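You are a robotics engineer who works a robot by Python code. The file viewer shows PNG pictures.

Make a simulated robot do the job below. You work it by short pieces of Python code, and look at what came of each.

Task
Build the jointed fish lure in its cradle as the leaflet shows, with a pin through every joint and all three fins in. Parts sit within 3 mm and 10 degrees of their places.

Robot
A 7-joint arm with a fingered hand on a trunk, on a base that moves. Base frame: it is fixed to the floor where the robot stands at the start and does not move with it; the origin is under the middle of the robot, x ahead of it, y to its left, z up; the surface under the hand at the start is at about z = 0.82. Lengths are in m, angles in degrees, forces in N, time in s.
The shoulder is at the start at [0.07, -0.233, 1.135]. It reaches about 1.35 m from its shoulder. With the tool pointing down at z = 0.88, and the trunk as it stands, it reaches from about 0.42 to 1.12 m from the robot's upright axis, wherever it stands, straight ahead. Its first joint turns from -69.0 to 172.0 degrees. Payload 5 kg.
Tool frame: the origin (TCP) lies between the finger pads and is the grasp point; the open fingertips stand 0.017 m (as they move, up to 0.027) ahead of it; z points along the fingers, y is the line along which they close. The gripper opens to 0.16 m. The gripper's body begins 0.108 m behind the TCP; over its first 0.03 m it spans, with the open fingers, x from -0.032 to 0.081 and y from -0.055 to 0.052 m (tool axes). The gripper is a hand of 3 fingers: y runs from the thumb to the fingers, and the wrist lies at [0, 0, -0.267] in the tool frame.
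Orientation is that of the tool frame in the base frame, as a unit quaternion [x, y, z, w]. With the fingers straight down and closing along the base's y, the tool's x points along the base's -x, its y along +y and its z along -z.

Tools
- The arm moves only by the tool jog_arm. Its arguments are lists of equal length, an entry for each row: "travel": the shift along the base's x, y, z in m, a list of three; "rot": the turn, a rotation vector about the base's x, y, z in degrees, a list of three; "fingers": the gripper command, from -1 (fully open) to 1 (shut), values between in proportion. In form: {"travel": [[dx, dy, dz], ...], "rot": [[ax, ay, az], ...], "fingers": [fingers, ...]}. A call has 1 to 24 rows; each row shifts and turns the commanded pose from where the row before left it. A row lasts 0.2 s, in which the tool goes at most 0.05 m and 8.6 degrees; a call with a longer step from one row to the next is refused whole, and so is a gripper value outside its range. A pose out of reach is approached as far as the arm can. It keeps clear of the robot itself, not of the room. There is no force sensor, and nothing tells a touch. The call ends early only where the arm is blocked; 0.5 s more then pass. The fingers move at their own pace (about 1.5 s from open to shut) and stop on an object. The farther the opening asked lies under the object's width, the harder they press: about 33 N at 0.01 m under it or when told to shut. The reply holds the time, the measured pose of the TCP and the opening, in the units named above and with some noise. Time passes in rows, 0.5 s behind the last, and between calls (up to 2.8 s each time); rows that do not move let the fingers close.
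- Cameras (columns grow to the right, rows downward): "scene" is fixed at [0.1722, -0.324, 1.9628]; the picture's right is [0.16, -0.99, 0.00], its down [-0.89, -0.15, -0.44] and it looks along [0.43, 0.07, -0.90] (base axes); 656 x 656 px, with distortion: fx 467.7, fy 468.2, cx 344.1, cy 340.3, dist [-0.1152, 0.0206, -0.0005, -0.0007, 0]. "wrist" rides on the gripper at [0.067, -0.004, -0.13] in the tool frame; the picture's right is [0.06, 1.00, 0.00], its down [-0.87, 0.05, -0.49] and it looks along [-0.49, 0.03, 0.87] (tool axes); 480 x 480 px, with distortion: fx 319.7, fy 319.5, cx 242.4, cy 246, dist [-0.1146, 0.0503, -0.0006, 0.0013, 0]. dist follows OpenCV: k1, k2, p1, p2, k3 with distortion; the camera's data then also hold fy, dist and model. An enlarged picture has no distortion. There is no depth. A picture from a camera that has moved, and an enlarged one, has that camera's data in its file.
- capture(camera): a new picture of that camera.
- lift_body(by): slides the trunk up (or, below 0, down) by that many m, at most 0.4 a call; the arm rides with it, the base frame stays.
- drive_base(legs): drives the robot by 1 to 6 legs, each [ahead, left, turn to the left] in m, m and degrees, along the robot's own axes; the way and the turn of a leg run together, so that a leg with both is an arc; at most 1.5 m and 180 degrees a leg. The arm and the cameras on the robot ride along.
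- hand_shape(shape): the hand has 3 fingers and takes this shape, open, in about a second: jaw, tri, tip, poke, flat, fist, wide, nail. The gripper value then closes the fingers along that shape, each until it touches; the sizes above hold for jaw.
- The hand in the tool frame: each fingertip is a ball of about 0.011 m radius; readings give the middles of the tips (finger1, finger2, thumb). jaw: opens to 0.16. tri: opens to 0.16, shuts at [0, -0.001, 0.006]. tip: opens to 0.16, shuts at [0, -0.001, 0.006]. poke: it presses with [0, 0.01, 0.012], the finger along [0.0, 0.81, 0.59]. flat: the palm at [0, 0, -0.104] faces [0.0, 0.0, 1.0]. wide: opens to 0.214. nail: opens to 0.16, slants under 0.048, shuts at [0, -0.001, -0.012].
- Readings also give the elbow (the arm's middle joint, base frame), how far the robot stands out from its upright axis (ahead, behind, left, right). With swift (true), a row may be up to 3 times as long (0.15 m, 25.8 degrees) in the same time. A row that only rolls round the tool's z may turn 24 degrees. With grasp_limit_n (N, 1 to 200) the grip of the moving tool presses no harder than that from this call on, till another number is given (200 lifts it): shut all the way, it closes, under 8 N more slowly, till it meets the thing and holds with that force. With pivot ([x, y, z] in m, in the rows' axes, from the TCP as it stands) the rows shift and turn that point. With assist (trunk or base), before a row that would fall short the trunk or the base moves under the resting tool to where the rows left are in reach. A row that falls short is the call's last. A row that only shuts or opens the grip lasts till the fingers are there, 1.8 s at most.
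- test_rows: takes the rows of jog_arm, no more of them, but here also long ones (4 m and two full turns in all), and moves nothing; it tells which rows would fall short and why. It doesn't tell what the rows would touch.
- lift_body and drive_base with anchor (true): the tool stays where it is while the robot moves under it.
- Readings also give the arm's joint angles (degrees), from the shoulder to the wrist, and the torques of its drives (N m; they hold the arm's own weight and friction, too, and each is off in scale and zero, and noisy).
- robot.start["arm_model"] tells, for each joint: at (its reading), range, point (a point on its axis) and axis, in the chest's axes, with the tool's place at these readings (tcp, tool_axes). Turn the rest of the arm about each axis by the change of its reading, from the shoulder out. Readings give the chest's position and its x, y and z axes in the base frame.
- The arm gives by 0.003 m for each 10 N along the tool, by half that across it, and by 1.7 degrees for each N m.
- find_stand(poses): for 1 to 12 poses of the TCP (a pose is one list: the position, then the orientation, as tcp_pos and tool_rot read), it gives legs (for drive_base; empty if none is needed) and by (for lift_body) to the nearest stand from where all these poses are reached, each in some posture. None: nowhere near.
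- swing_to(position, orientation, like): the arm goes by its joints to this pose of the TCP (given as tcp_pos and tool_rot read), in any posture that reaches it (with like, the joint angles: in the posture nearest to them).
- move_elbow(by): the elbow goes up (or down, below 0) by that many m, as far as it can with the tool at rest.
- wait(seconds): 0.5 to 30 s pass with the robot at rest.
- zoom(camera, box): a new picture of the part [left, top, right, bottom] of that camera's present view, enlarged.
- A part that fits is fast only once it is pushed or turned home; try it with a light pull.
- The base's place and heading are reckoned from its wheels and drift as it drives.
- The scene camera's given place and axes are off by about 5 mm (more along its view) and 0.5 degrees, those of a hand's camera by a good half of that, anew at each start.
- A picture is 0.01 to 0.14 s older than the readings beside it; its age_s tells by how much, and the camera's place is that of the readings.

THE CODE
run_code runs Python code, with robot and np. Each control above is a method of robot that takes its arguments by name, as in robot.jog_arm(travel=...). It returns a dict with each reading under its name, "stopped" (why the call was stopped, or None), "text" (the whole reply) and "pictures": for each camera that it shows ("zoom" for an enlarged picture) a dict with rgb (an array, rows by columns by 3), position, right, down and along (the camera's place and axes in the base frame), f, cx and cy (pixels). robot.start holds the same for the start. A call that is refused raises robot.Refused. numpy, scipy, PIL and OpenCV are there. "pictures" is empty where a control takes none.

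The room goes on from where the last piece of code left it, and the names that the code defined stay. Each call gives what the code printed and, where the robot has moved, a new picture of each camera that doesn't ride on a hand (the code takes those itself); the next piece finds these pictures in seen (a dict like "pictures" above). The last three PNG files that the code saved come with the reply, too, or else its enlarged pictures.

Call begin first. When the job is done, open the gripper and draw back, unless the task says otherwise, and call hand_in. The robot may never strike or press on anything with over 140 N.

Request:
begin()

```text
The code runs in /workdir/runs/start0.
clock: 0.0
tcp_pos: [0.6935, -0.0343, 1.0598]
tool_rot: [0.0, 1.0, 0.0, -0.001]
grip_width: 0.16
shape: jaw
fingertips: [[0.0147, 0.0903, 0.0073], [-0.015, 0.0898, 0.0069], [0.0003, -0.0926, 0.005]]
joint angles: [125.0, 23.9, -102.8, 105.3, -83.7, 31.0, 79.5]
joint torques: [48.03, -1.13, 16.08, -10.37, 0.03, 0.13, 0.07]
elbow: [0.5056, -0.4298, 1.4304]
trunk travel left (down, up): [-0.525, 0.415]
robot x, y, heading: [0.0003, 0.0018, 0.1]
stands out: [0.751, 0.28, 0.28, 0.513]
chest position: [0.0054, -0.0034, 1.1338]
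chest axes: [[1.0, 0.0, -0.0044], [0.0, 1.0, 0.0028], [0.0044, -0.0028, 1.0]]
at 0 s; pictures: scene
```

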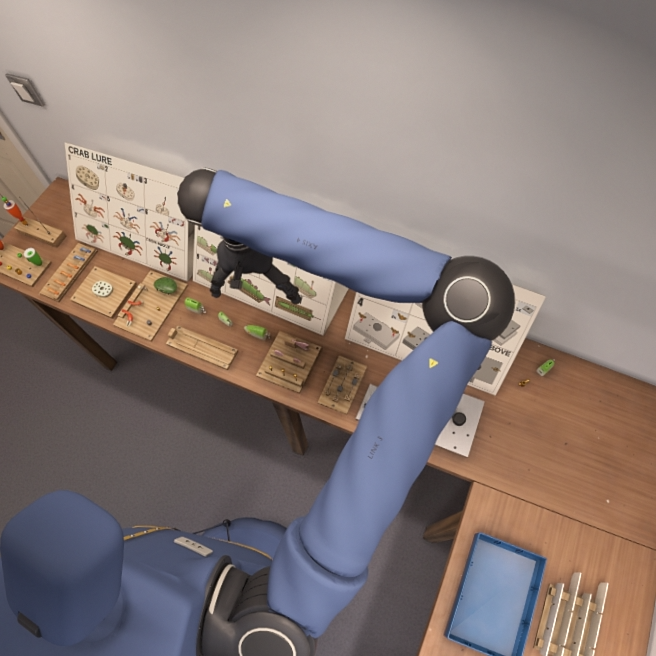

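```python
from PIL import Image
import cv2
def save(p,name):
    Image.fromarray(p['rgb']).save(name)
r=robot.capture(camera='wrist')
print(r['text'])
w=r['pictures']['wrist']; print({k:v for k,v in w.items() if k!='rgb'})
save(w,'w.png')
z=robot.zoom(camera='scene',box=[150,220,380,450])['pictures']['zoom']; save(z,'z.png')
print({k:v for k,v in z.items() if k!='rgb'}, z['rgb'].shape)
print(robot.start.keys()); print(robot.start['arm_model'])
```

```text
taken
{'position': array([ 0.6278, -0.0397,  1.1896]), 'right': array([-6.160e-02,  9.981e-01,  6.000e-04]), 'down': array([0.8698, 0.0533, 0.4905]), 'along': array([ 0.4895,  0.0307, -0.8715]), 'f': 319.7, 'cx': 242.4, 'cy': 246.0, 'fy': 319.5, 'dist': array([-0.1146,  0.0503, -0.0006,  0.0013,  0.    ]), 'model': 'radial', 'age_s': 0.028}
{'position': array([ 0.1722, -0.324 ,  1.9628]), 'right': array([ 0.1646, -0.9864,  0.    ]), 'down': array([-0.8858, -0.1478, -0.4398]), 'along': array([ 0.4338,  0.0724, -0.8981]), 'f': 1300.2, 'cx': 554.7, 'cy': 342.9, 'age_s': 0.094} (656, 656, 3)
dict_keys(['stopped', 'text', 'clock', 'tcp_pos', 'tool_rot', 'grip_width', 'shape', 'fingertips', 'joint angles', 'joint torques', 'elbow', 'trunk travel left (down, up)', 'robot x, y, heading', 'stands out', 'chest position', 'chest axes', 'pictures', 'arm_model'])
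{'at': [125.03, 23.89, -102.8, 105.32, -83.72, 30.99, 79.52], 'range': [[-66.0, 170.0], [-23.0, 147.0], [-147.0, 147.0], [2.0, 144.0], [-84.0, 84.0], [-115.0, 115.0], [-172.0, 172.0]], 'point': [[0.0649, -0.1421, 0.0012], [0.0649, -0.2301, 0.0015], [0.1907, -0.2981, 0.0906], [0.5011, -0.4231, 0.3004], [0.6333, -0.0189, 0.2791], [0.6816, -0.0281, 0.1988], [0.6821, -0.0283, 0.1438]], 'axis': [[0.0, -1.0, 0.0028], [0.5776, -0.0023, -0.8163], [0.7464, -0.4036, 0.5292], [-0.49, 0.2049, 0.8473], [0.8388, -0.1537, 0.5223], [0.1821, 0.9833, -0.0032], [0.0079, -0.0047, -1.0]], 'slides': [False, False, False, False, False, False, False], 'tcp': [0.6838, -0.0293, -0.068], 'tool_axes': [[-1.0, 0.0003, -0.0079], [0.0003, 1.0, -0.0047], [0.0079, -0.0047, -1.0]]}
at 0 s; pictures: w.png, z.png
```

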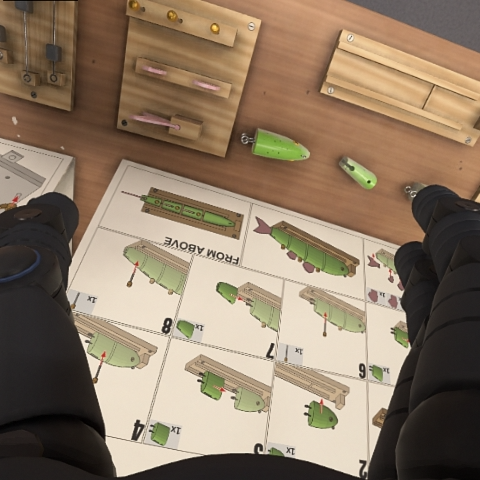

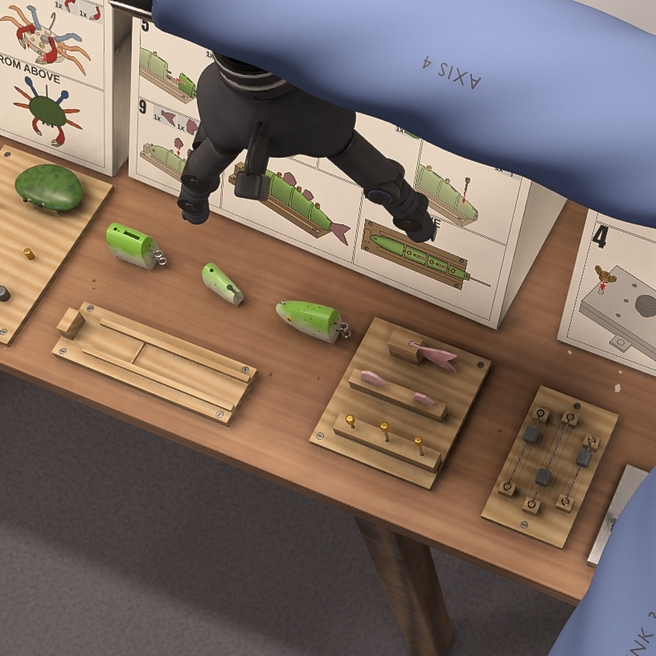

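```python
z=robot.zoom(camera='scene',box=[480,320,590,430])['pictures']['zoom']; save(z,'z.png')
z=robot.zoom(camera='wrist',box=[60,160,400,480])['pictures']['zoom']; Image.fromarray(z['rgb'][::-1,::-1]).save('z2.png'); print(z['rgb'].shape)
z=robot.zoom(camera='scene',box=[160,280,280,400])['pictures']['zoom']; save(z,'z3.png')
```

```text
(480, 480, 3)
at 0 s; pictures: z.png, z2.png, z3.png
```

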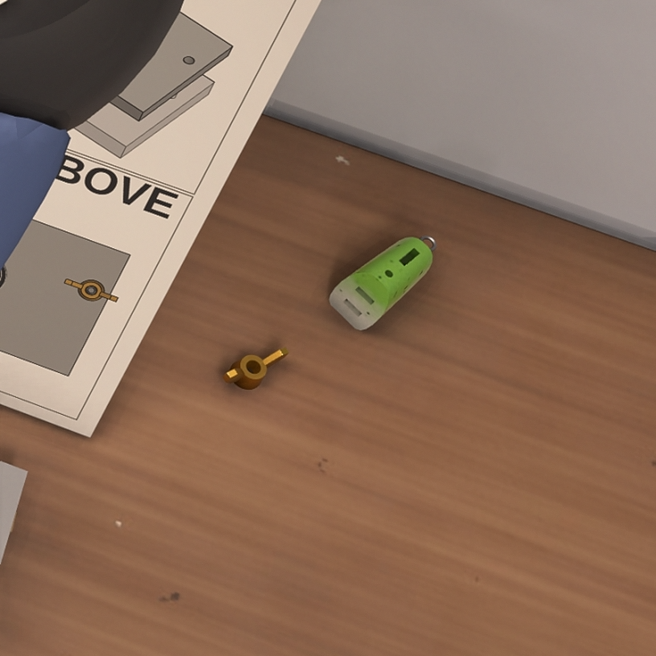

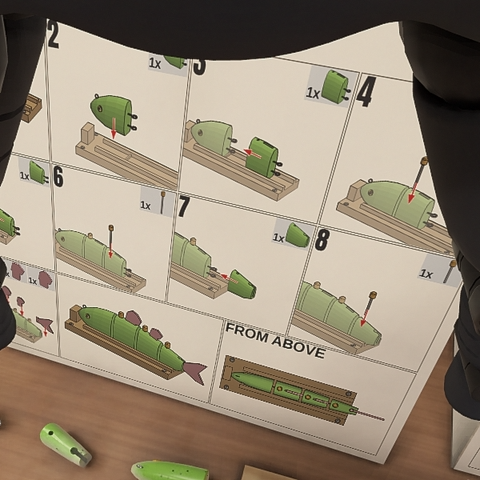

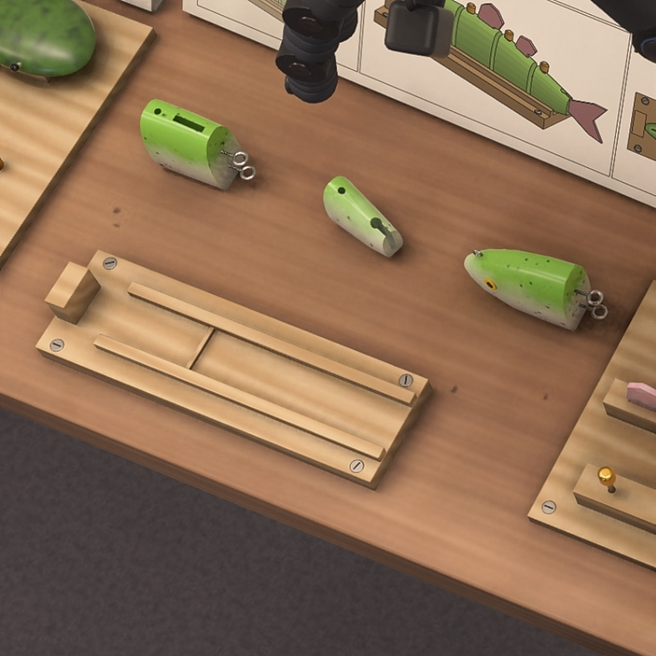

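```python
from scipy.spatial.transform import Rotation as Rot
np.set_printoptions(precision=4,suppress=True,linewidth=160)
S={'p':np.array(robot.start['tcp_pos'],float),'R':Rot.from_quat(robot.start['tool_rot']),'g':-1.0,'last':robot.start}
def upd(r):
    S['last']=r
    return r
def meas():
    r=S['last']; return np.array(r['tcp_pos']),Rot.from_quat(r['tool_rot'])
def resync():
    S['p'],S['R']=meas()
def brief(r=None):
    r=r or S['last']
    R=Rot.from_quat(r['tool_rot'])
    print('t',r.get('clock'),'stopped',r.get('stopped'),'tcp',r['tcp_pos'],'errmm',np.round((np.array(r['tcp_pos'])-S['p'])*1e3,1),'rerr',np.round((R*S['R'].inv()).as_rotvec(degrees=True),2),'w',r.get('grip_width'),'q',r.get('joint angles'))
def rows_to(p,R,step=0.04,rstep=7.0,p0=None,R0=None):
    p0=S['p'] if p0 is None else p0; R0=S['R'] if R0 is None else R0
    d=np.array(p)-p0; rv=(R*R0.inv()).as_rotvec(degrees=True)
    n=int(max(1,np.ceil(np.linalg.norm(d)/step-1e-9),np.ceil(np.linalg.norm(rv)/rstep-1e-9)))
    return [list(map(float,d/n))]*n,[list(map(float,rv/n))]*n
def move(p=None,R=None,g=None,step=0.04,rstep=7.0,show=True,**kw):
    p=S['p'] if p is None else np.array(p,float); R=S['R'] if R is None else R
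    if g is not None: S['g']=float(g)
    T,Q=rows_to(p,R,step,rstep)
    for i in range(0,len(T),24):
        t=T[i:i+24];q=Q[i:i+24]
        r=upd(robot.jog_arm(travel=t,rot=q,fingers=[S['g']]*len(t),**kw))
        for a,b in zip(t,q):
            S['p']=S['p']+np.array(a); S['R']=Rot.from_rotvec(b,degrees=True)*S['R']
        if r['stopped']:
            print('STOPPED',r['text']); resync(); return r
    if show: brief(r)
    return r
def test(p,R):
    T,Q=rows_to(p,R,4,700)
    r=robot.test_rows(travel=T,rot=Q,fingers=[S['g']]*len(T)); print(r['text']); return r
def Rdown(yaw):  # tool down; yaw=0 is start orientation
    return Rot.from_euler('z',yaw,degrees=True)*Rot.from_quat([0,1,0,0])
def proj(c,P):
    P=np.atleast_2d(P)-c['position']; x=P@c['right']; y=P@c['down']; z=P@c['along']
    x=x/z;y=y/z
    if 'dist' in c:
        k1,k2,p1,p2,k3=c['dist']; r2=x*x+y*y; s=1+k1*r2+k2*r2*r2+k3*r2**3
        x,y=x*s+2*p1*x*y+p2*(r2+2*x*x), y*s+p1*(r2+2*y*y)+2*p2*x*y
    return np.stack([c['f']*x+c['cx'],c.get('fy',c['f'])*y+c['cy']],-1)
def ray(c,uv):
    x=(uv[0]-c['cx'])/c['f']; y=(uv[1]-c['cy'])/c.get('fy',c['f'])
    if 'dist' in c:
        x,y=cv2.undistortPoints(np.array([[[x,y]]],float),np.eye(3),np.array(c['dist'],float)).ravel()
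    d=x*np.array(c['right'])+y*np.array(c['down'])+np.array(c['along']); return np.array(c['position']),d/np.linalg.norm(d)
def onz(c,uv,z):
    o,d=ray(c,uv); return o+d*(z-o[2])/d[2]
def tri(obs):
    A=np.zeros((3,3));b=np.zeros(3);rs=[]
    for c,uv in obs:
        o,d=ray(c,uv);M=np.eye(3)-np.outer(d,d);A+=M;b+=M@o;rs.append((o,M))
    P=np.linalg.solve(A,b); return P,np.array([np.linalg.norm(M@(P-o)) for o,M in rs])
PIC={}
def cap(name,cam='wrist',flip=False):
    c=robot.capture(camera=cam)['pictures'][cam]; PIC[name]=c
    Image.fromarray(c['rgb'][::-1,::-1] if flip else c['rgb']).save(name+'.png'); return c
def zoom(name,cam,box,flip=False):
    c=robot.zoom(camera=cam,box=[int(round(b)) for b in box])['pictures']['zoom']; PIC[name]=c
    Image.fromarray(c['rgb'][::-1,::-1] if flip else c['rgb']).save(name+'.png'); return c
sc=robot.start['pictures']['scene']
for n,uv in dict(cradleL=(172,340),cradleR=(232,358),seg2=(195,305),tail=(224,318),head=(257,332),board=(290,362),far=(546,367),leafL=(196,282),leafR=(324,335)).items():
    print(n,onz(sc,uv,0.82))
r=move([0.56,-0.30,1.10],Rdown(0))
print(r['text'])
```

```text
cradleL [0.6467 0.2372 0.82  ]
cradleR [0.6224 0.0566 0.82  ]
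seg2 [0.7647 0.2071 0.82  ]
tail [0.7373 0.1121 0.82  ]
head [0.7098 0.009  0.82  ]
board [ 0.637  -0.1003  0.82  ]
far [ 0.7348 -0.7843  0.82  ]
leafL [0.8404 0.2285 0.82  ]
leafR [ 0.7311 -0.175   0.82  ]
t 2.9 stopped None tcp [0.5563, -0.3022, 1.0999] errmm [-3.7 -2.2 -0.1] rerr [ 0.11  0.11 -0.  ] w 0.1601 q [153.8, 47.8, -128.0, 126.0, -78.9, 39.4, 68.1]
clock: 2.9
tcp_pos: [0.5563, -0.3022, 1.0999]
tool_rot: [0.0, 1.0, 0.001, -0.001]
grip_width: 0.1601
shape: jaw
fingertips: [[0.0149, 0.0899, 0.0054], [-0.0153, 0.0901, 0.0059], [0.0003, -0.0926, 0.005]]
joint angles: [153.8, 47.8, -128.0, 126.0, -78.9, 39.4, 68.1]
joint torques: [29.18, -19.98, 13.65, -10.71, 0.11, 0.18, 0.0]
elbow: [0.267, -0.6278, 1.4835]
joints allow a turn about the tool's z of: [100.0, -240.0]
trunk travel left (down, up): [-0.525, 0.415]
robot x, y, heading: [0.0003, 0.0018, 0.1]
stands out: [0.621, 0.28, 0.28, 0.731]
chest position: [0.0029, -0.0047, 1.1346]
chest axes: [[1.0, -0.0001, -0.0029], [0.0001, 1.0, 0.0044], [0.0029, -0.0044, 1.0]]
at 3 s; pictures: scene
```

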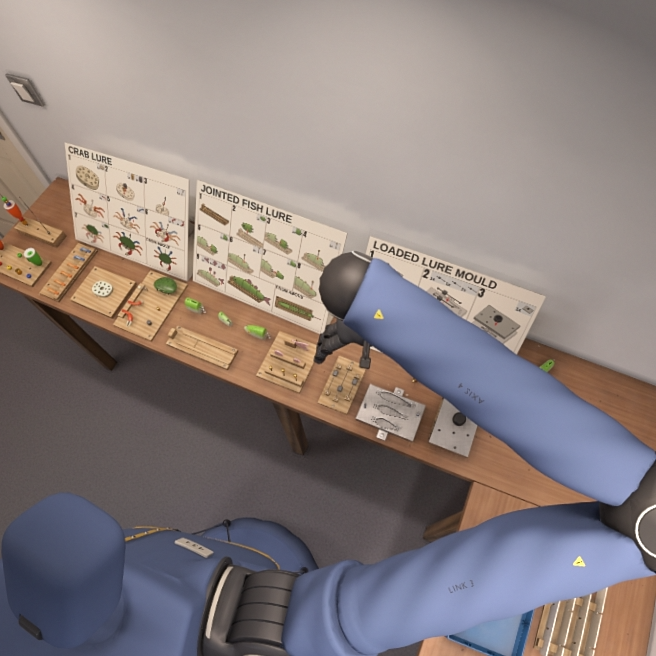

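```python
zoom('a','scene',[190,175,350,335]); zoom('b','scene',[192,190,282,280]); zoom('c','scene',[192,240,282,330])
```

```text
at 3 s; pictures: a.png, b.png, c.png
```

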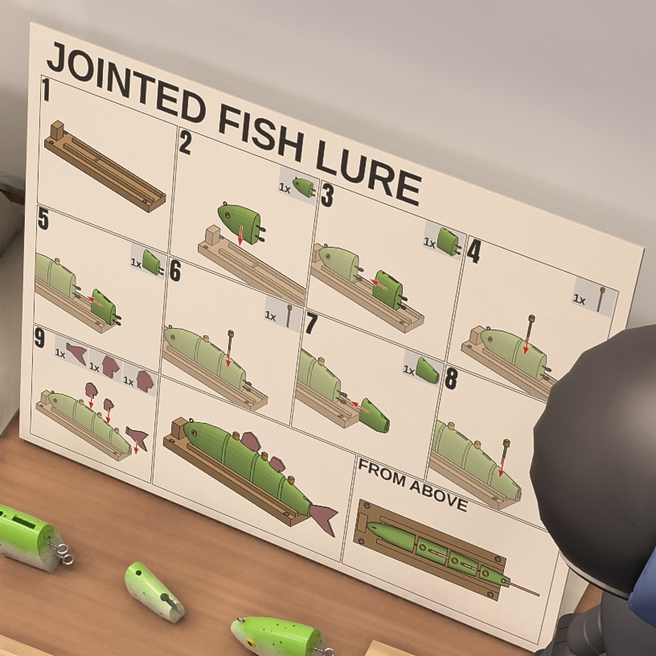

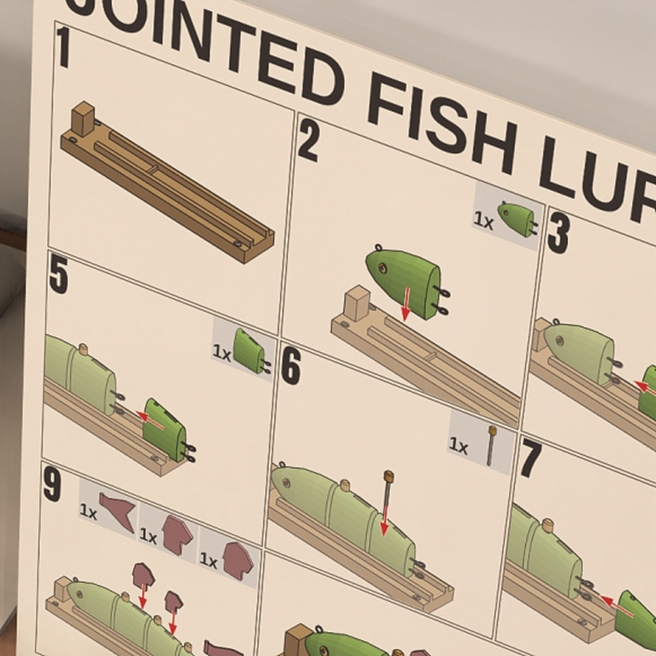

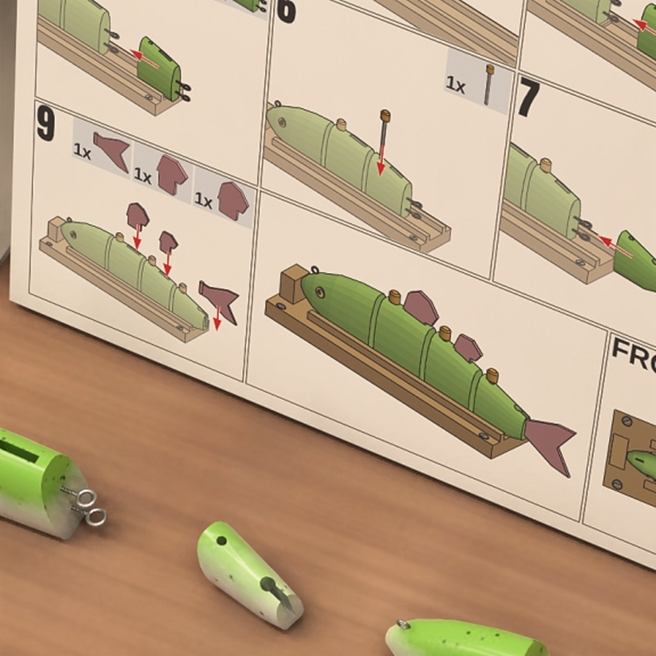

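```python
Rv=Rot.from_euler('z',-15,degrees=True)*Rot.from_euler('y',-35,degrees=True)*Rot.from_quat([0,1,0,0])
print(Rv.as_matrix())
test([0.64,0.06,0.98],Rv)
```

```text
[[-0.7912  0.2588  0.554 ]
 [ 0.212   0.9659 -0.1485]
 [-0.5736  0.     -0.8192]]
every row is in reach
fingertips at the last pose, as now bent (base frame): [[0.653, 0.149, 0.967], [0.677, 0.143, 0.985], [0.617, -0.029, 0.977]]
at 3 s; pictures: scene
```

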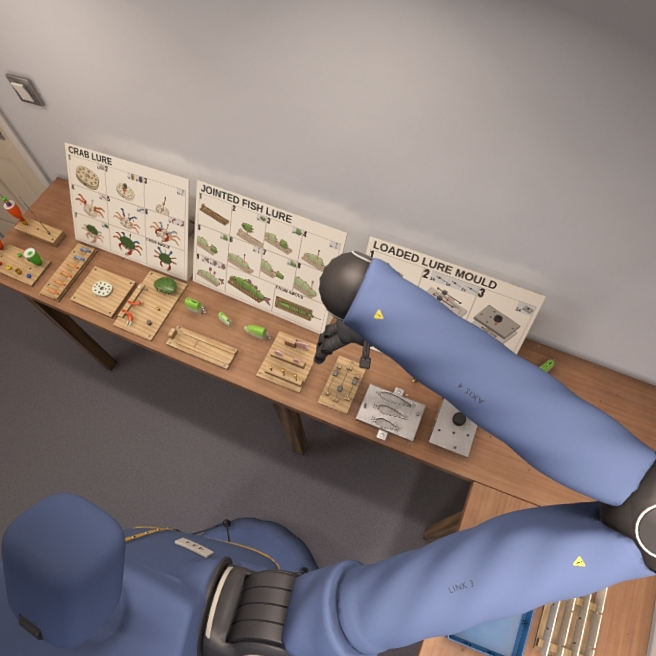

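```python
move([0.66,0.08,0.99],Rv)
c=cap('a',flip=True)
print(proj(c,[[0.8404,0.2285,0.82],[0.7311,-0.175,0.82]]))
```

```text
t 6.2 stopped None tcp [0.6577, 0.0811, 0.9904] errmm [-2.3  1.1  0.4] rerr [-0.07  0.26  0.02] w 0.1601 q [137.6, 1.0, -115.6, 122.8, -69.1, 2.4, 130.5]
[[409.4428 168.0267]
 [ 36.4428 144.2392]]
at 6 s; pictures: scene, a.png
```

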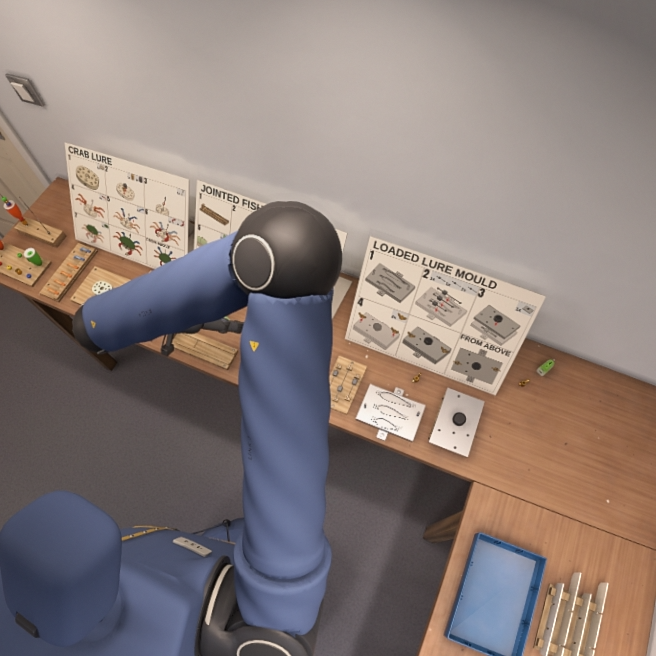

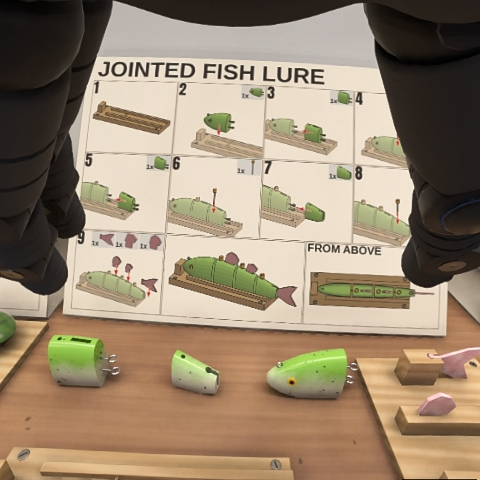

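```python
def zf(name,box): # box in flipped picture coords
    l,t,r,b=box; return zoom(name,'wrist',[480-r,480-b,480-l,480-t],flip=True)
zf('a',[160,205,305,350]); zf('b',[65,220,175,330]); zf('c',[300,220,445,365])
```

```text
at 6 s; pictures: a.png, b.png, c.png
```

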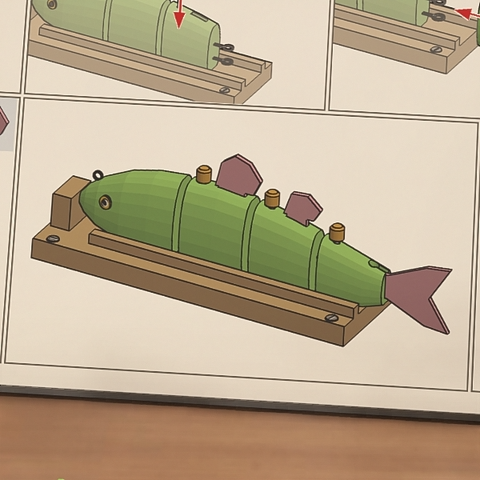

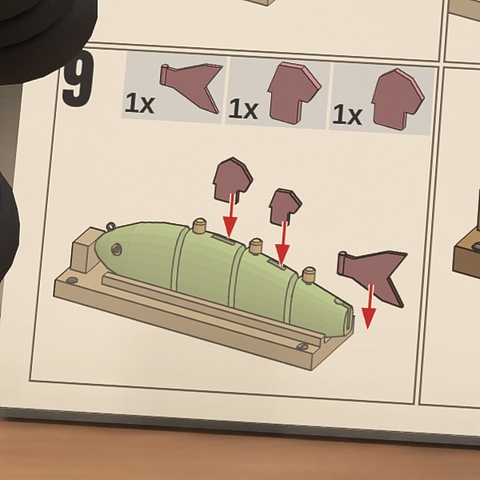

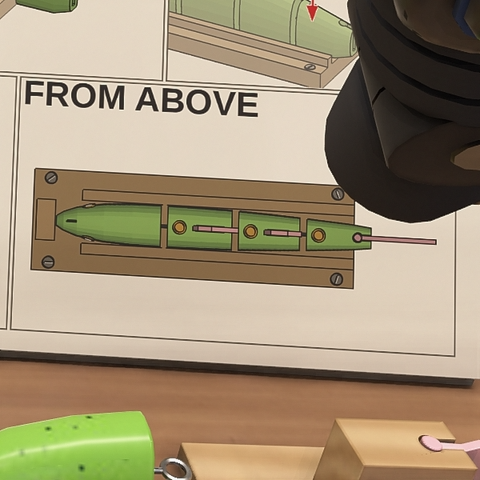

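```python
zf('a',[35,315,130,410]); zf('b',[155,330,235,410]); zf('c',[260,320,370,430])
```

```text
at 6 s; pictures: a.png, b.png, c.png
```

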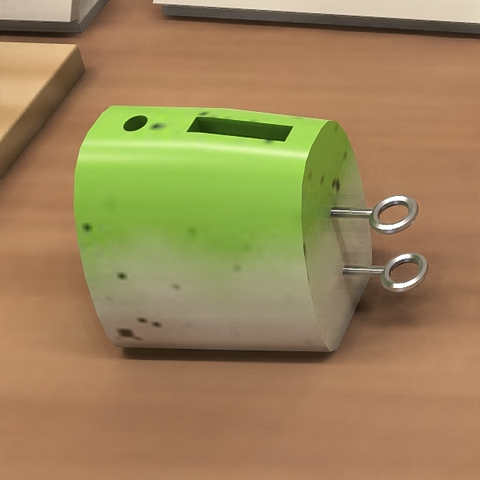

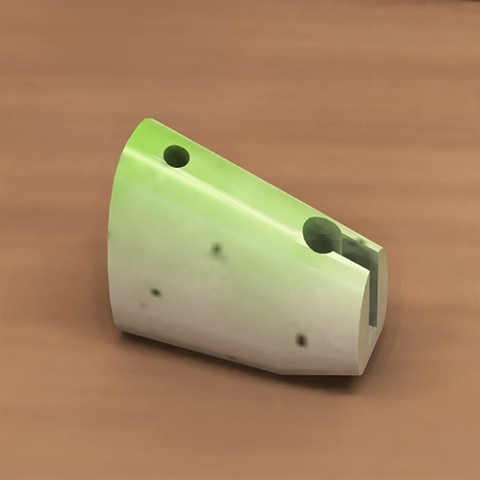

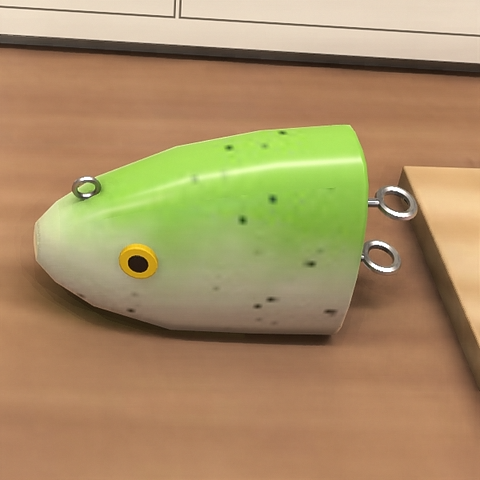

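```python
for i in range(5):
    r=upd(robot.wait(seconds=0.5)); c=robot.capture(camera='wrist')['pictures']['wrist']
    print(r['tcp_pos'],r['tool_rot'],r['chest position'],c['position'],c['along'],c['right'],r['joint torques'])
move([0.60,0.12,0.98],Rdown(-15))
cap('a',flip=True)
move([0.60,-0.09,0.98],Rdown(-15))
cap('b',flip=True)
```

```text
[0.6576, 0.0809, 0.9904] [0.124, 0.946, -0.04, 0.296] [0.0043, -0.0024, 1.134] [0.5324 0.1099 1.0588] [ 0.8771 -0.2034 -0.4352] [ 0.2076  0.9775 -0.0383] [39.53, 11.17, 9.19, -8.83, -1.42, -0.48, 0.01]
[0.6576, 0.0808, 0.9904] [0.124, 0.946, -0.04, 0.296] [0.0043, -0.0024, 1.134] [0.5324 0.1099 1.0588] [ 0.8771 -0.2034 -0.4352] [ 0.2076  0.9775 -0.0383] [38.17, 9.85, 9.56, -9.4, -1.59, -0.56, 0.22]
[0.6576, 0.0809, 0.9904] [0.124, 0.946, -0.04, 0.296] [0.0043, -0.0024, 1.134] [0.5324 0.1099 1.0588] [ 0.8771 -0.2033 -0.4352] [ 0.2076  0.9775 -0.0383] [38.07, 11.9, 9.6, -8.64, -1.25, -0.52, -0.25]
[0.6576, 0.0809, 0.9904] [0.124, 0.946, -0.04, 0.296] [0.0043, -0.0024, 1.134] [0.5324 0.1099 1.0588] [ 0.8771 -0.2033 -0.4352] [ 0.2076  0.9775 -0.0383] [37.61, 11.75, 8.93, -8.58, -1.39, -0.49, 0.01]
[0.6576, 0.0809, 0.9904] [0.124, 0.946, -0.04, 0.296] [0.0043, -0.0024, 1.134] [0.5324 0.1099 1.0588] [ 0.8771 -0.2034 -0.4352] [ 0.2076  0.9775 -0.0383] [38.75, 10.92, 11.04, -9.26, -1.36, -0.55, 0.15]
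t 10.8 stopped None tcp [0.6002, 0.1194, 0.9805] errmm [ 0.2 -0.6  0.5] rerr [-0.11  0.01  0.18] w 0.1601 q [129.4, 9.1, -110.0, 112.8, -62.4, 30.6, 119.2]
t 13.0 stopped None tcp [0.5983, -0.091, 0.9813] errmm [-1.7 -1.   1.3] rerr [0.   0.   0.18] w 0.1601 q [134.0, 29.1, -117.7, 124.8, -64.9, 28.3, 107.5]
at 13 s; pictures: scene, a.png, b.png
```

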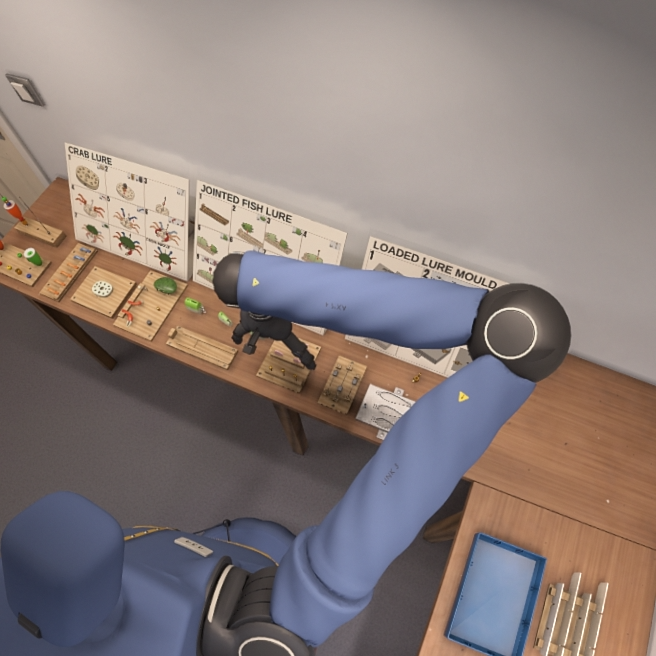

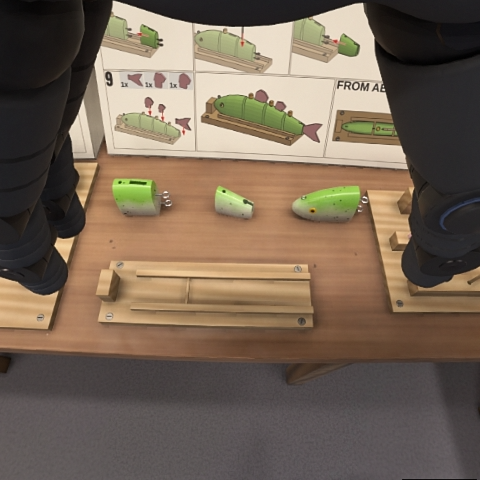

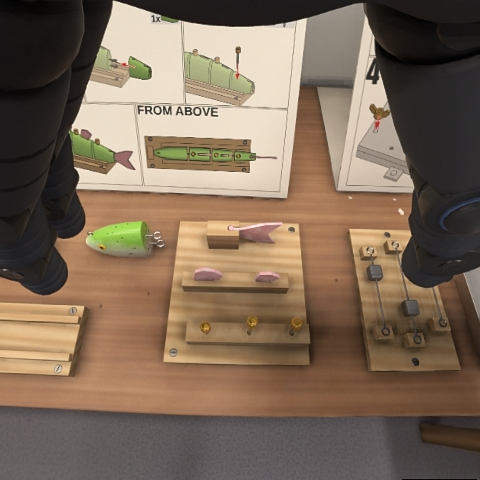

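```python
def goto(p,R=None,g=None,tol=0.00025,n=3,show=True,**kw):
    """closed-loop: measured TCP to p"""
    p=np.array(p,float); R=S.get('Rt',S['R']) if R is None else R
    S['Rt']=R
    pm,Rm=meas()
    r=move(p+(S['p']-pm if np.linalg.norm(p-pm)<0.06 else 0),R,g,show=False,**kw)
    for i in range(n):
        if r['stopped']: break
        pm,Rm=meas(); e=p-pm
        if np.linalg.norm(e)<tol: break
        r=move(S['p']+e,R,show=False)
    pm,Rm=meas()
    if show: print('t',r['clock'],'tcp',pm,'err mm',np.round((pm-p)*1e3,2),'rerr',np.round((Rm*R.inv()).as_rotvec(degrees=True),2),'w',r['grip_width'],'q',r['joint angles'],r['stopped'] or '')
    return r
def hires(name,box=(0,0,480,480),n=3,cam='wrist',savepic=True,rot=0):
    l,t,r_,b=box; tiles=[]; w=(r_-l)/n; h=(b-t)/n; N=480 if cam=='wrist' else 656
    for i in range(n):
        for j in range(n):
            m=0.06*w if n>1 else 0
            bx=[max(0,l+i*w-m),max(0,t+j*h-m),min(N,l+(i+1)*w+m),min(N,t+(j+1)*h+m)]
            tiles.append(robot.zoom(camera=cam,box=[int(round(x)) for x in bx])['pictures']['zoom'])
    F=float(np.median([c['f'] for c in tiles]))
    x0=min(-c['cx']/c['f'] for c in tiles); x1=max((c['rgb'].shape[1]-1-c['cx'])/c['f'] for c in tiles)
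    y0=min(-c['cy']/c['f'] for c in tiles); y1=max((c['rgb'].shape[0]-1-c['cy'])/c['f'] for c in tiles)
    W=int((x1-x0)*F)+1;H=int((y1-y0)*F)+1; acc=np.zeros((H,W,3),np.float32); wt=np.zeros((H,W),np.float32)
    cx=-x0*F; cy=-y0*F
    for c in tiles:
        s=F/c['f']; M=np.array([[s,0,cx-s*c['cx']],[0,s,cy-s*c['cy']]])
        hh,ww=c['rgb'].shape[:2]
        k=np.minimum.outer(np.minimum(np.arange(hh),np.arange(hh)[::-1]),np.minimum(np.arange(ww),np.arange(ww)[::-1])).astype(np.float32)
        k=np.minimum(k,20)
        kk=cv2.warpAffine(k,M,(W,H)); acc+=cv2.warpAffine(c['rgb'].astype(np.float32),M,(W,H),flags=cv2.INTER_CUBIC,borderMode=cv2.BORDER_REPLICATE)*kk[...,None]; wt+=kk
    img=np.clip(acc/np.maximum(wt,1e-6)[...,None],0,255).astype(np.uint8)
    c=dict(tiles[0]); c.update(rgb=img,f=F,cx=cx,cy=cy); c['cam']=cam; c['tcp']=meas()
    PIC[name]=c
    if savepic: Image.fromarray(np.rot90(img,rot)).save(name+'.png')
    return c
import time
t0=time.time()
c=hires('B0',(140,90,340,290),2,rot=2); print(c['rgb'].shape,c['f'],time.time()-t0)
```

```text
(908, 919, 3) 1324.0 3.722585678100586
at 13 s; pictures: B0.png
```

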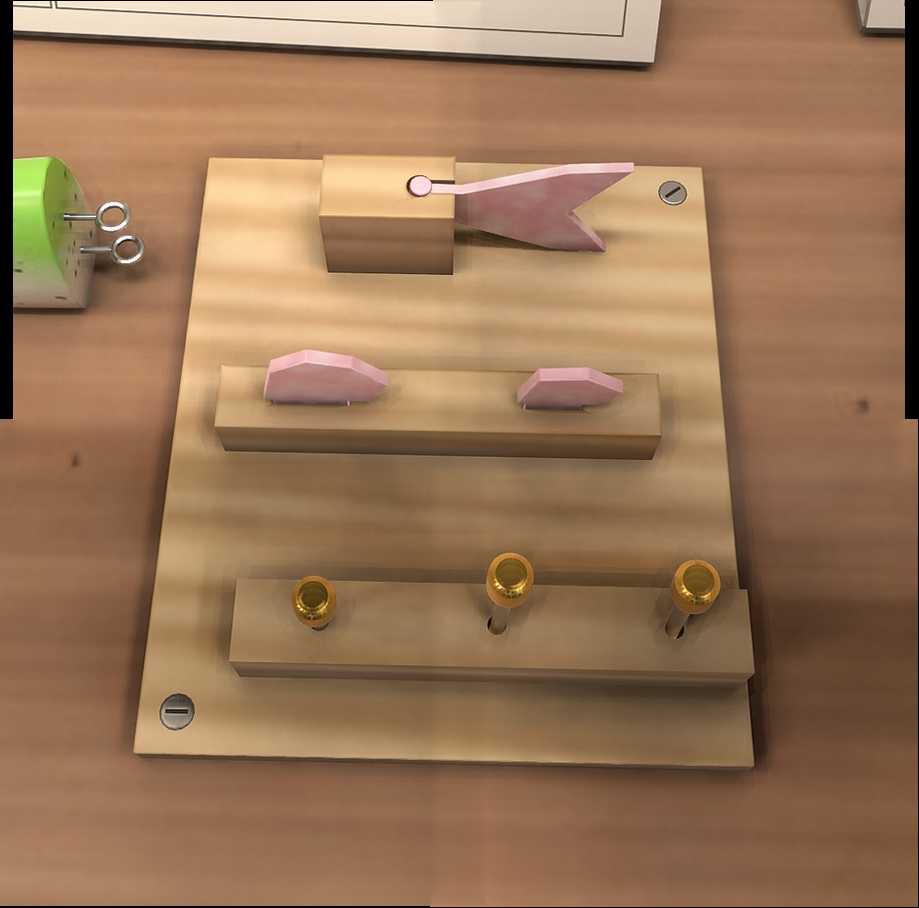

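```python
c=PIC['B0']; Bc=onz(c,(919-440,908-450),0.83); print(Bc)
CAMP=np.array([0.067,-0.004,-0.13]); CAMA=np.array([-0.49,0.03,0.87])
def lookpose(P,R,dist,tooloff=0.0):
    # TCP such that P lies on the camera-TCP line, dist from camera
    d=-CAMP/np.linalg.norm(CAMP); d=d+np.array([tooloff,0,0]); d/=np.linalg.norm(d)
    return np.array(P)-R.apply(CAMP+d*dist)
for yaw in (75,135,165,-75):
    R=Rdown(yaw); p=lookpose(Bc,R,0.28); print(yaw,p); test(p,R)
```

```text
[ 0.631 -0.095  0.83 ]
75 [ 0.6187 -0.1551  0.9488]
every row is in reach
fingertips at the last pose, as now bent (base frame): [[0.526, -0.147, 0.944], [0.534, -0.118, 0.944], [0.706, -0.179, 0.945]]
135 [ 0.6769 -0.1357  0.9488]
every row is in reach
fingertips at the last pose, as now bent (base frame): [[0.622, -0.21, 0.944], [0.601, -0.189, 0.944], [0.741, -0.071, 0.945]]
165 [ 0.6911 -0.1073  0.9488]
every row is in reach
fingertips at the last pose, as now bent (base frame): [[0.681, -0.198, 0.944], [0.652, -0.191, 0.944], [0.713, -0.019, 0.945]]
-75 [ 0.6116 -0.0368  0.9488]
every row is in reach
fingertips at the last pose, as now bent (base frame): [[0.693, 0.001, 0.944], [0.701, -0.028, 0.944], [0.521, -0.061, 0.945]]
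at 13 s; pictures: scene
```

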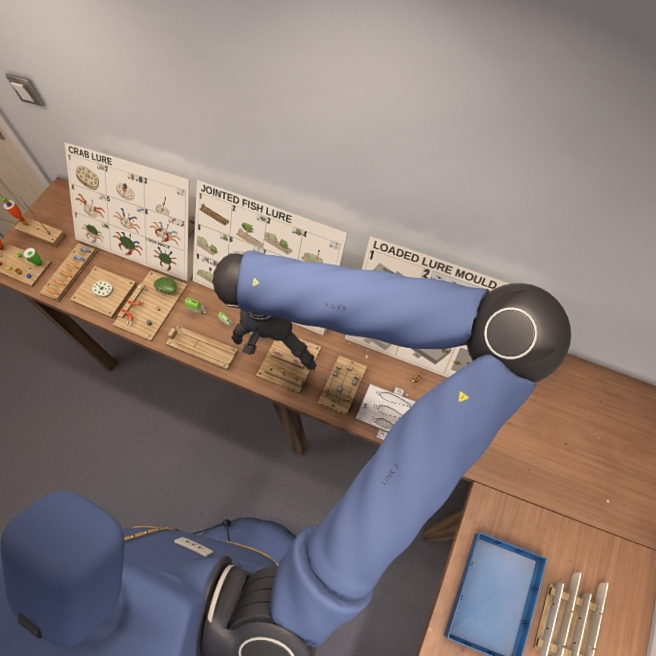

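```python
U=np.array([-np.sin(np.radians(15)),-np.cos(np.radians(15)),0]); V=np.array([np.cos(np.radians(15)),-np.sin(np.radians(15)),0]); Z=np.array([0,0,1.])
def onplane(c,uv,n,p0):
    o,d=ray(c,uv); return o+d*((np.array(p0)-o)@n)/(d@n)
bl=onz(sc,(192.5,281),0.82); tl=onplane(sc,(198,181),U,bl); print(bl,tl,(tl-bl)@V, bl@V)
R=Rdown(75); goto(lookpose(Bc,R,0.28),R)
def boxfor(P,half,cam='wrist'):
    c=robot.capture(camera=cam)['pictures'][cam]; N=c['rgb'].shape[0]
    uv=proj(c,P)[0]; uv=np.clip(uv,half,N-half); return (uv[0]-half,uv[1]-half,uv[0]+half,uv[1]+half)
hires('B1',boxfor(Bc,110),2,rot=0); cap('a')
```

```text
[0.8421 0.24   0.82  ] [0.9937 0.1993 1.0757] 0.15695792272089343 0.7513228768077207
t 17.7 tcp [ 0.6173 -0.1537  0.9503] err mm [-1.39  1.41  1.5 ] rerr [ 0.02  0.16 -0.11] w 0.1601 q [134.7, 33.5, -124.7, 124.7, -63.5, 25.7, 10.9]
at 18 s; pictures: scene, B1.png, a.png
```

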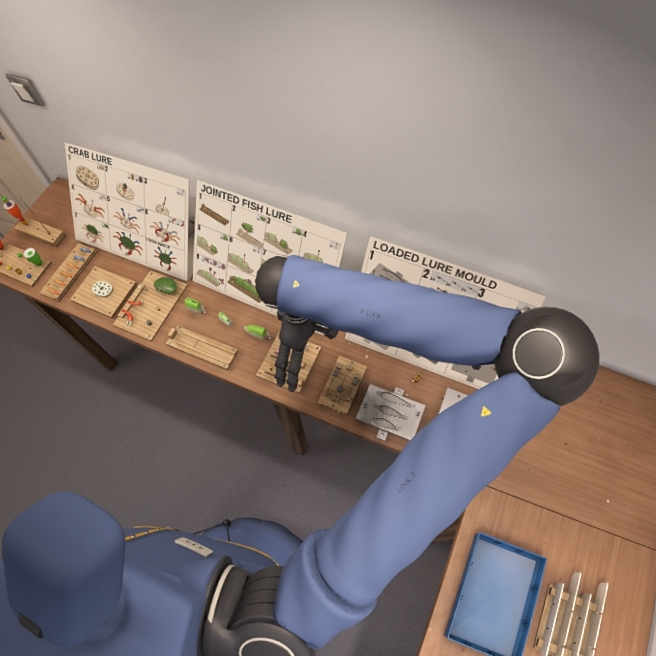

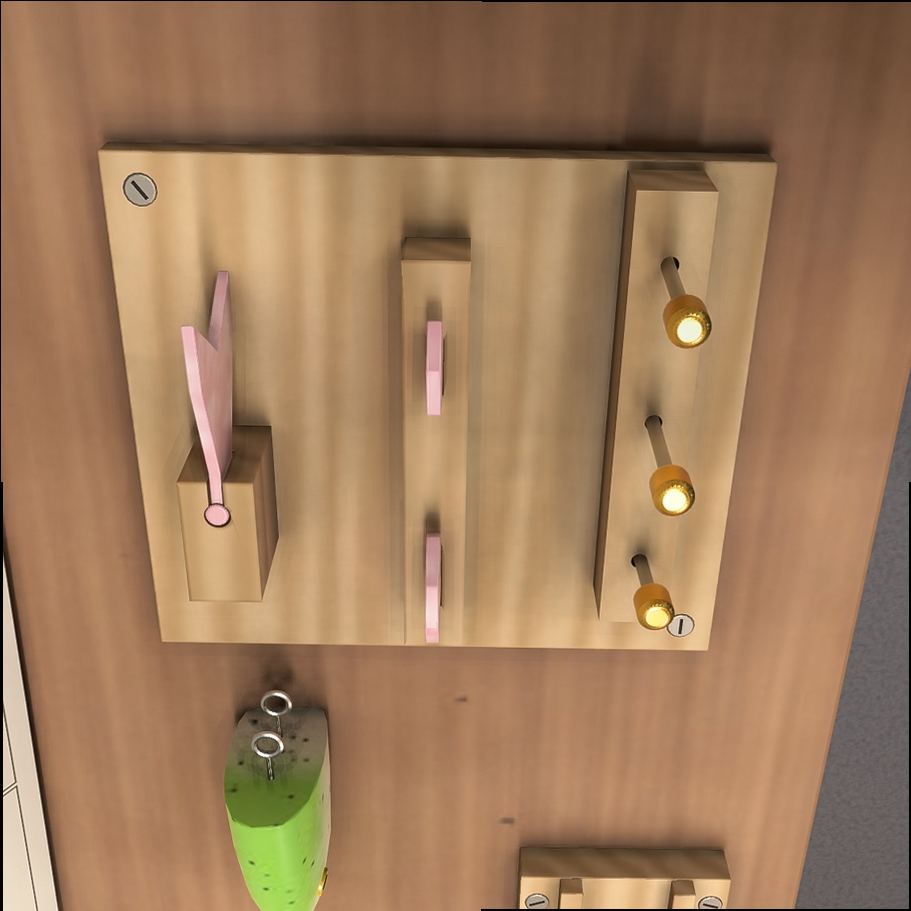

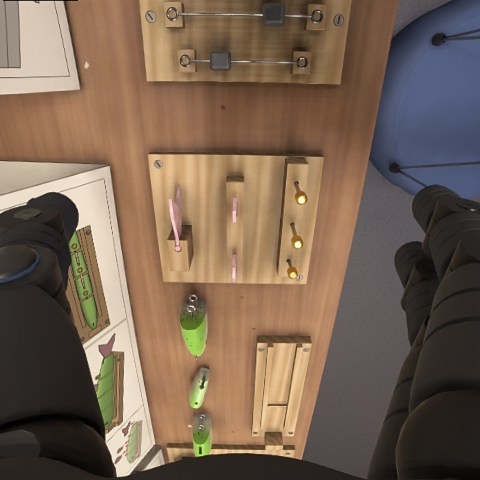

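```python
def jog(d,rv=(0,0,0),n=1,pad=0,**kw):
    d=np.array(d,float); rv=np.array(rv,float)
    T=[list(map(float,d/n))]*n+[[0,0,0]]*pad; Q=[list(map(float,rv/n))]*n+[[0,0,0]]*pad
    r=upd(robot.jog_arm(travel=T,rot=Q,fingers=[S['g']]*len(T),**kw))
    S['p']=S['p']+d; S['R']=Rot.from_rotvec(rv,degrees=True)*S['R']
    if r['stopped']: print('STOPPED',r['text']); resync()
    return r
print(S['p'],meas()[0])
for d in ([0,0,0],[0,0,0],[0.001,0,0],[0.001,0,0],[0.001,0,0],[0,0,0],[-0.001,0,0],[-0.001,0,0],[-0.001,0,0],[0,0,0.002],[0,0,-0.002],[0,0.002,0],[0,-0.002,0]):
    p0=meas()[0]; r=jog(d); print(d,np.round((meas()[0]-p0)*1e3,1),np.round((meas()[0]-S['p'])*1e3,1),r['clock'],r['chest position'],r['joint angles'])
```

```text
[ 0.62   -0.1542  0.9486] [ 0.6173 -0.1537  0.9503]
[0, 0, 0] [ 0.1 -0.2 -0.2] [-2.6  0.3  1.5] 18.0 [0.0046, -0.0038, 1.1323] [134.7, 33.5, -124.7, 124.7, -63.5, 25.7, 10.9]
[0, 0, 0] [0.  0.1 0.1] [-2.6  0.4  1.6] 18.3 [0.0046, -0.0038, 1.1323] [134.7, 33.5, -124.7, 124.7, -63.5, 25.7, 10.9]
[0.001, 0, 0] [ 0.9 -1.9 -0.1] [-2.7 -1.5  1.5] 18.7 [0.0046, -0.0038, 1.1323] [134.7, 33.5, -124.7, 124.5, -63.6, 25.8, 10.8]
[0.001, 0, 0] [1.2 1.6 0.1] [-2.5  0.1  1.6] 19.1 [0.0046, -0.0038, 1.1323] [134.6, 33.4, -124.7, 124.4, -63.6, 25.8, 10.7]
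[0.001, 0, 0] [ 0.1 -1.3 -1.8] [-3.4 -1.2 -0.2] 19.5 [0.0046, -0.0038, 1.1323] [134.6, 33.4, -124.7, 124.3, -63.6, 25.7, 10.6]
[0, 0, 0] [0. 0. 0.] [-3.4 -1.2 -0.2] 19.8 [0.0046, -0.0038, 1.1323] [134.6, 33.4, -124.7, 124.3, -63.6, 25.7, 10.6]
[-0.001, 0, 0] [ 1.7 -0.8  1.8] [-0.7 -2.   1.6] 20.3 [0.0046, -0.0038, 1.1323] [134.6, 33.4, -124.7, 124.3, -63.6, 25.8, 10.6]
[-0.001, 0, 0] [-2.8  1.1 -0.7] [-2.5 -0.9  0.9] 20.7 [0.0046, -0.0038, 1.1323] [134.7, 33.5, -124.7, 124.5, -63.6, 25.7, 10.7]
[-0.001, 0, 0] [-0.8  0.9  0.7] [-2.3  0.   1.6] 21.2 [0.0046, -0.0038, 1.1323] [134.6, 33.5, -124.6, 124.6, -63.6, 25.7, 10.9]
[0, 0, 0.002] [-0.4 -0.3  0.8] [-2.7 -0.3  0.4] 21.7 [0.0046, -0.0038, 1.1323] [134.8, 33.6, -124.5, 124.6, -63.7, 25.8, 10.8]
[0, 0, -0.002] [ 0.8 -0.9 -2.2] [-1.9 -1.2  0.2] 22.3 [0.0046, -0.0038, 1.1323] [134.6, 33.6, -124.6, 124.7, -63.7, 25.7, 10.9]
[0, 0.002, 0] [-1.   1.9  1.4] [-2.9 -1.3  1.6] 23.0 [0.0047, -0.0037, 1.1323] [134.6, 33.4, -124.4, 124.6, -63.7, 25.7, 11.0]
[0, -0.002, 0] [ 1.2 -0.6 -1.4] [-1.7  0.1  0.2] 23.6 [0.0046, -0.0039, 1.1323] [134.5, 33.6, -124.5, 124.6, -63.7, 25.6, 10.8]
at 24 s; pictures: scene
```

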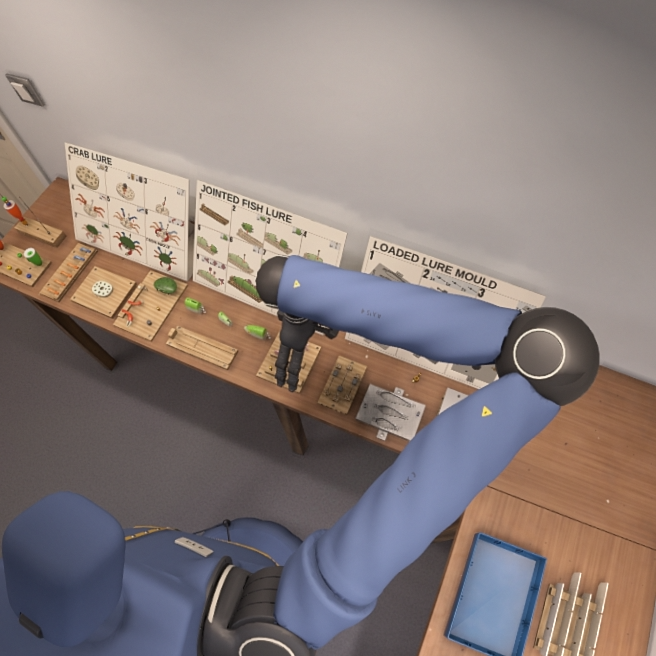

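```python
def gray(c): return cv2.cvtColor(c['rgb'],cv2.COLOR_RGB2GRAY).astype(np.float32)
bx=[200,190,300,290]
ref=robot.zoom(camera='wrist',box=bx)['pictures']['zoom']; Pref=onz(ref,(240,240),0.835)
win=cv2.createHanningWindow((480,480),cv2.CV_32F)
p00=meas()[0]; cmd=np.zeros(3)
for d in ([0,0,0],[0.001,0,0],[0.001,0,0],[0.001,0,0],[0,0,0],[-0.001,0,0],[-0.001,0,0],[-0.001,0,0],[0,0.001,0],[0,0.001,0],[0,-0.001,0],[0,-0.001,0],[0.0002,0,0],[0.0002,0,0],[0.0002,0,0],[0.0002,0,0]):
    r=jog(d,pad=2); cmd+=d
    c=robot.zoom(camera='wrist',box=bx)['pictures']['zoom']
    sh,_=cv2.phaseCorrelate(gray(ref),gray(c),win)
    pred=proj(c,Pref)[0]-240
    cc=dict(ref); cc['position']=ref['position']+cmd; predc=proj(cc,Pref)[0]-240
    k=0.28/c['f']*1e3
    print(cmd*1e3,'meas',np.round((meas()[0]-p00)*1e3,1),'img',np.round(np.array(sh)*k,2),'by reading',np.round(pred*k,2),'by cmd',np.round(predc*k,2),r['clock'])
```

```text
[0. 0. 0.] meas [-0.8 -1.5  2.1] img [-0.17 -0.19] by reading [-0.16 -1.21] by cmd [0.   0.01] 24.3
[1. 0. 0.] meas [ 1.1 -1.4 -0.1] img [ 0.79 -0.13] by reading [0.19 0.47] by cmd [ 0.99 -0.17] 25.0
[2. 0. 0.] meas [ 2.3 -1.   1.3] img [ 1.69 -0.1 ] by reading [-0.52 -0.65] by cmd [ 1.99 -0.35] 25.7
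[3. 0. 0.] meas [ 1.  -0.8  1. ] img [ 2.48 -0.62] by reading [ 1.29 -1.44] by cmd [ 2.98 -0.53] 26.4
[3. 0. 0.] meas [ 1.  -0.8  0.9] img [ 2.48 -0.59] by reading [ 1.32 -1.39] by cmd [ 2.98 -0.53] 27.1
[2. 0. 0.] meas [ 1.  -0.8  1. ] img [ 2.48 -0.62] by reading [ 1.32 -1.39] by cmd [ 1.99 -0.35] 27.8
[1. 0. 0.] meas [ 0.1 -0.4  0.7] img [ 0.51 -0.44] by reading [-1.08 -0.23] by cmd [ 0.99 -0.17] 28.5
[0. 0. 0.] meas [-0.3 -0.4  1.5] img [-0.76 -0.29] by reading [-2.22 -0.03] by cmd [0.   0.01] 29.2
[0. 1. 0.] meas [ 0.8 -0.4  1.3] img [-0.03 -1.15] by reading [-0.17  0.1 ] by cmd [-0.19 -0.87] 29.9
[0. 2. 0.] meas [-0.6  0.8  0.5] img [-0.54 -1.62] by reading [-1.2 -0.8] by cmd [-0.38 -1.74] 30.6
[0. 1. 0.] meas [ 1.  -0.9  1.1] img [-0.22 -0.23] by reading [-0.98 -0.73] by cmd [-0.19 -0.87] 31.3
[0. 0. 0.] meas [ 0.1 -1.6  0.1] img [-0.1   0.37] by reading [-1.9   0.17] by cmd [0.   0.01] 32.0
[0.2 0.  0. ] meas [ 0.2 -1.5  0. ] img [-0.04  0.34] by reading [-1.83  0.11] by cmd [ 0.2  -0.03] 32.7
[0.4 0.  0. ] meas [ 0.2 -1.5  0. ] img [-0.02  0.34] by reading [-1.83  0.11] by cmd [ 0.4  -0.07] 33.4
[0.6 0.  0. ] meas [-0.4 -1.5 -0.1] img [0.9  0.38] by reading [0.47 1.3 ] by cmd [ 0.6 -0.1] 34.1
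[0.8 0.  0. ] meas [-0.5 -1.5  0. ] img [0.87 0.35] by reading [0.53 1.21] by cmd [ 0.8  -0.14] 34.8
at 35 s; pictures: scene, 100_zoom.png, 102_zoom.png, 104_zoom.png
```

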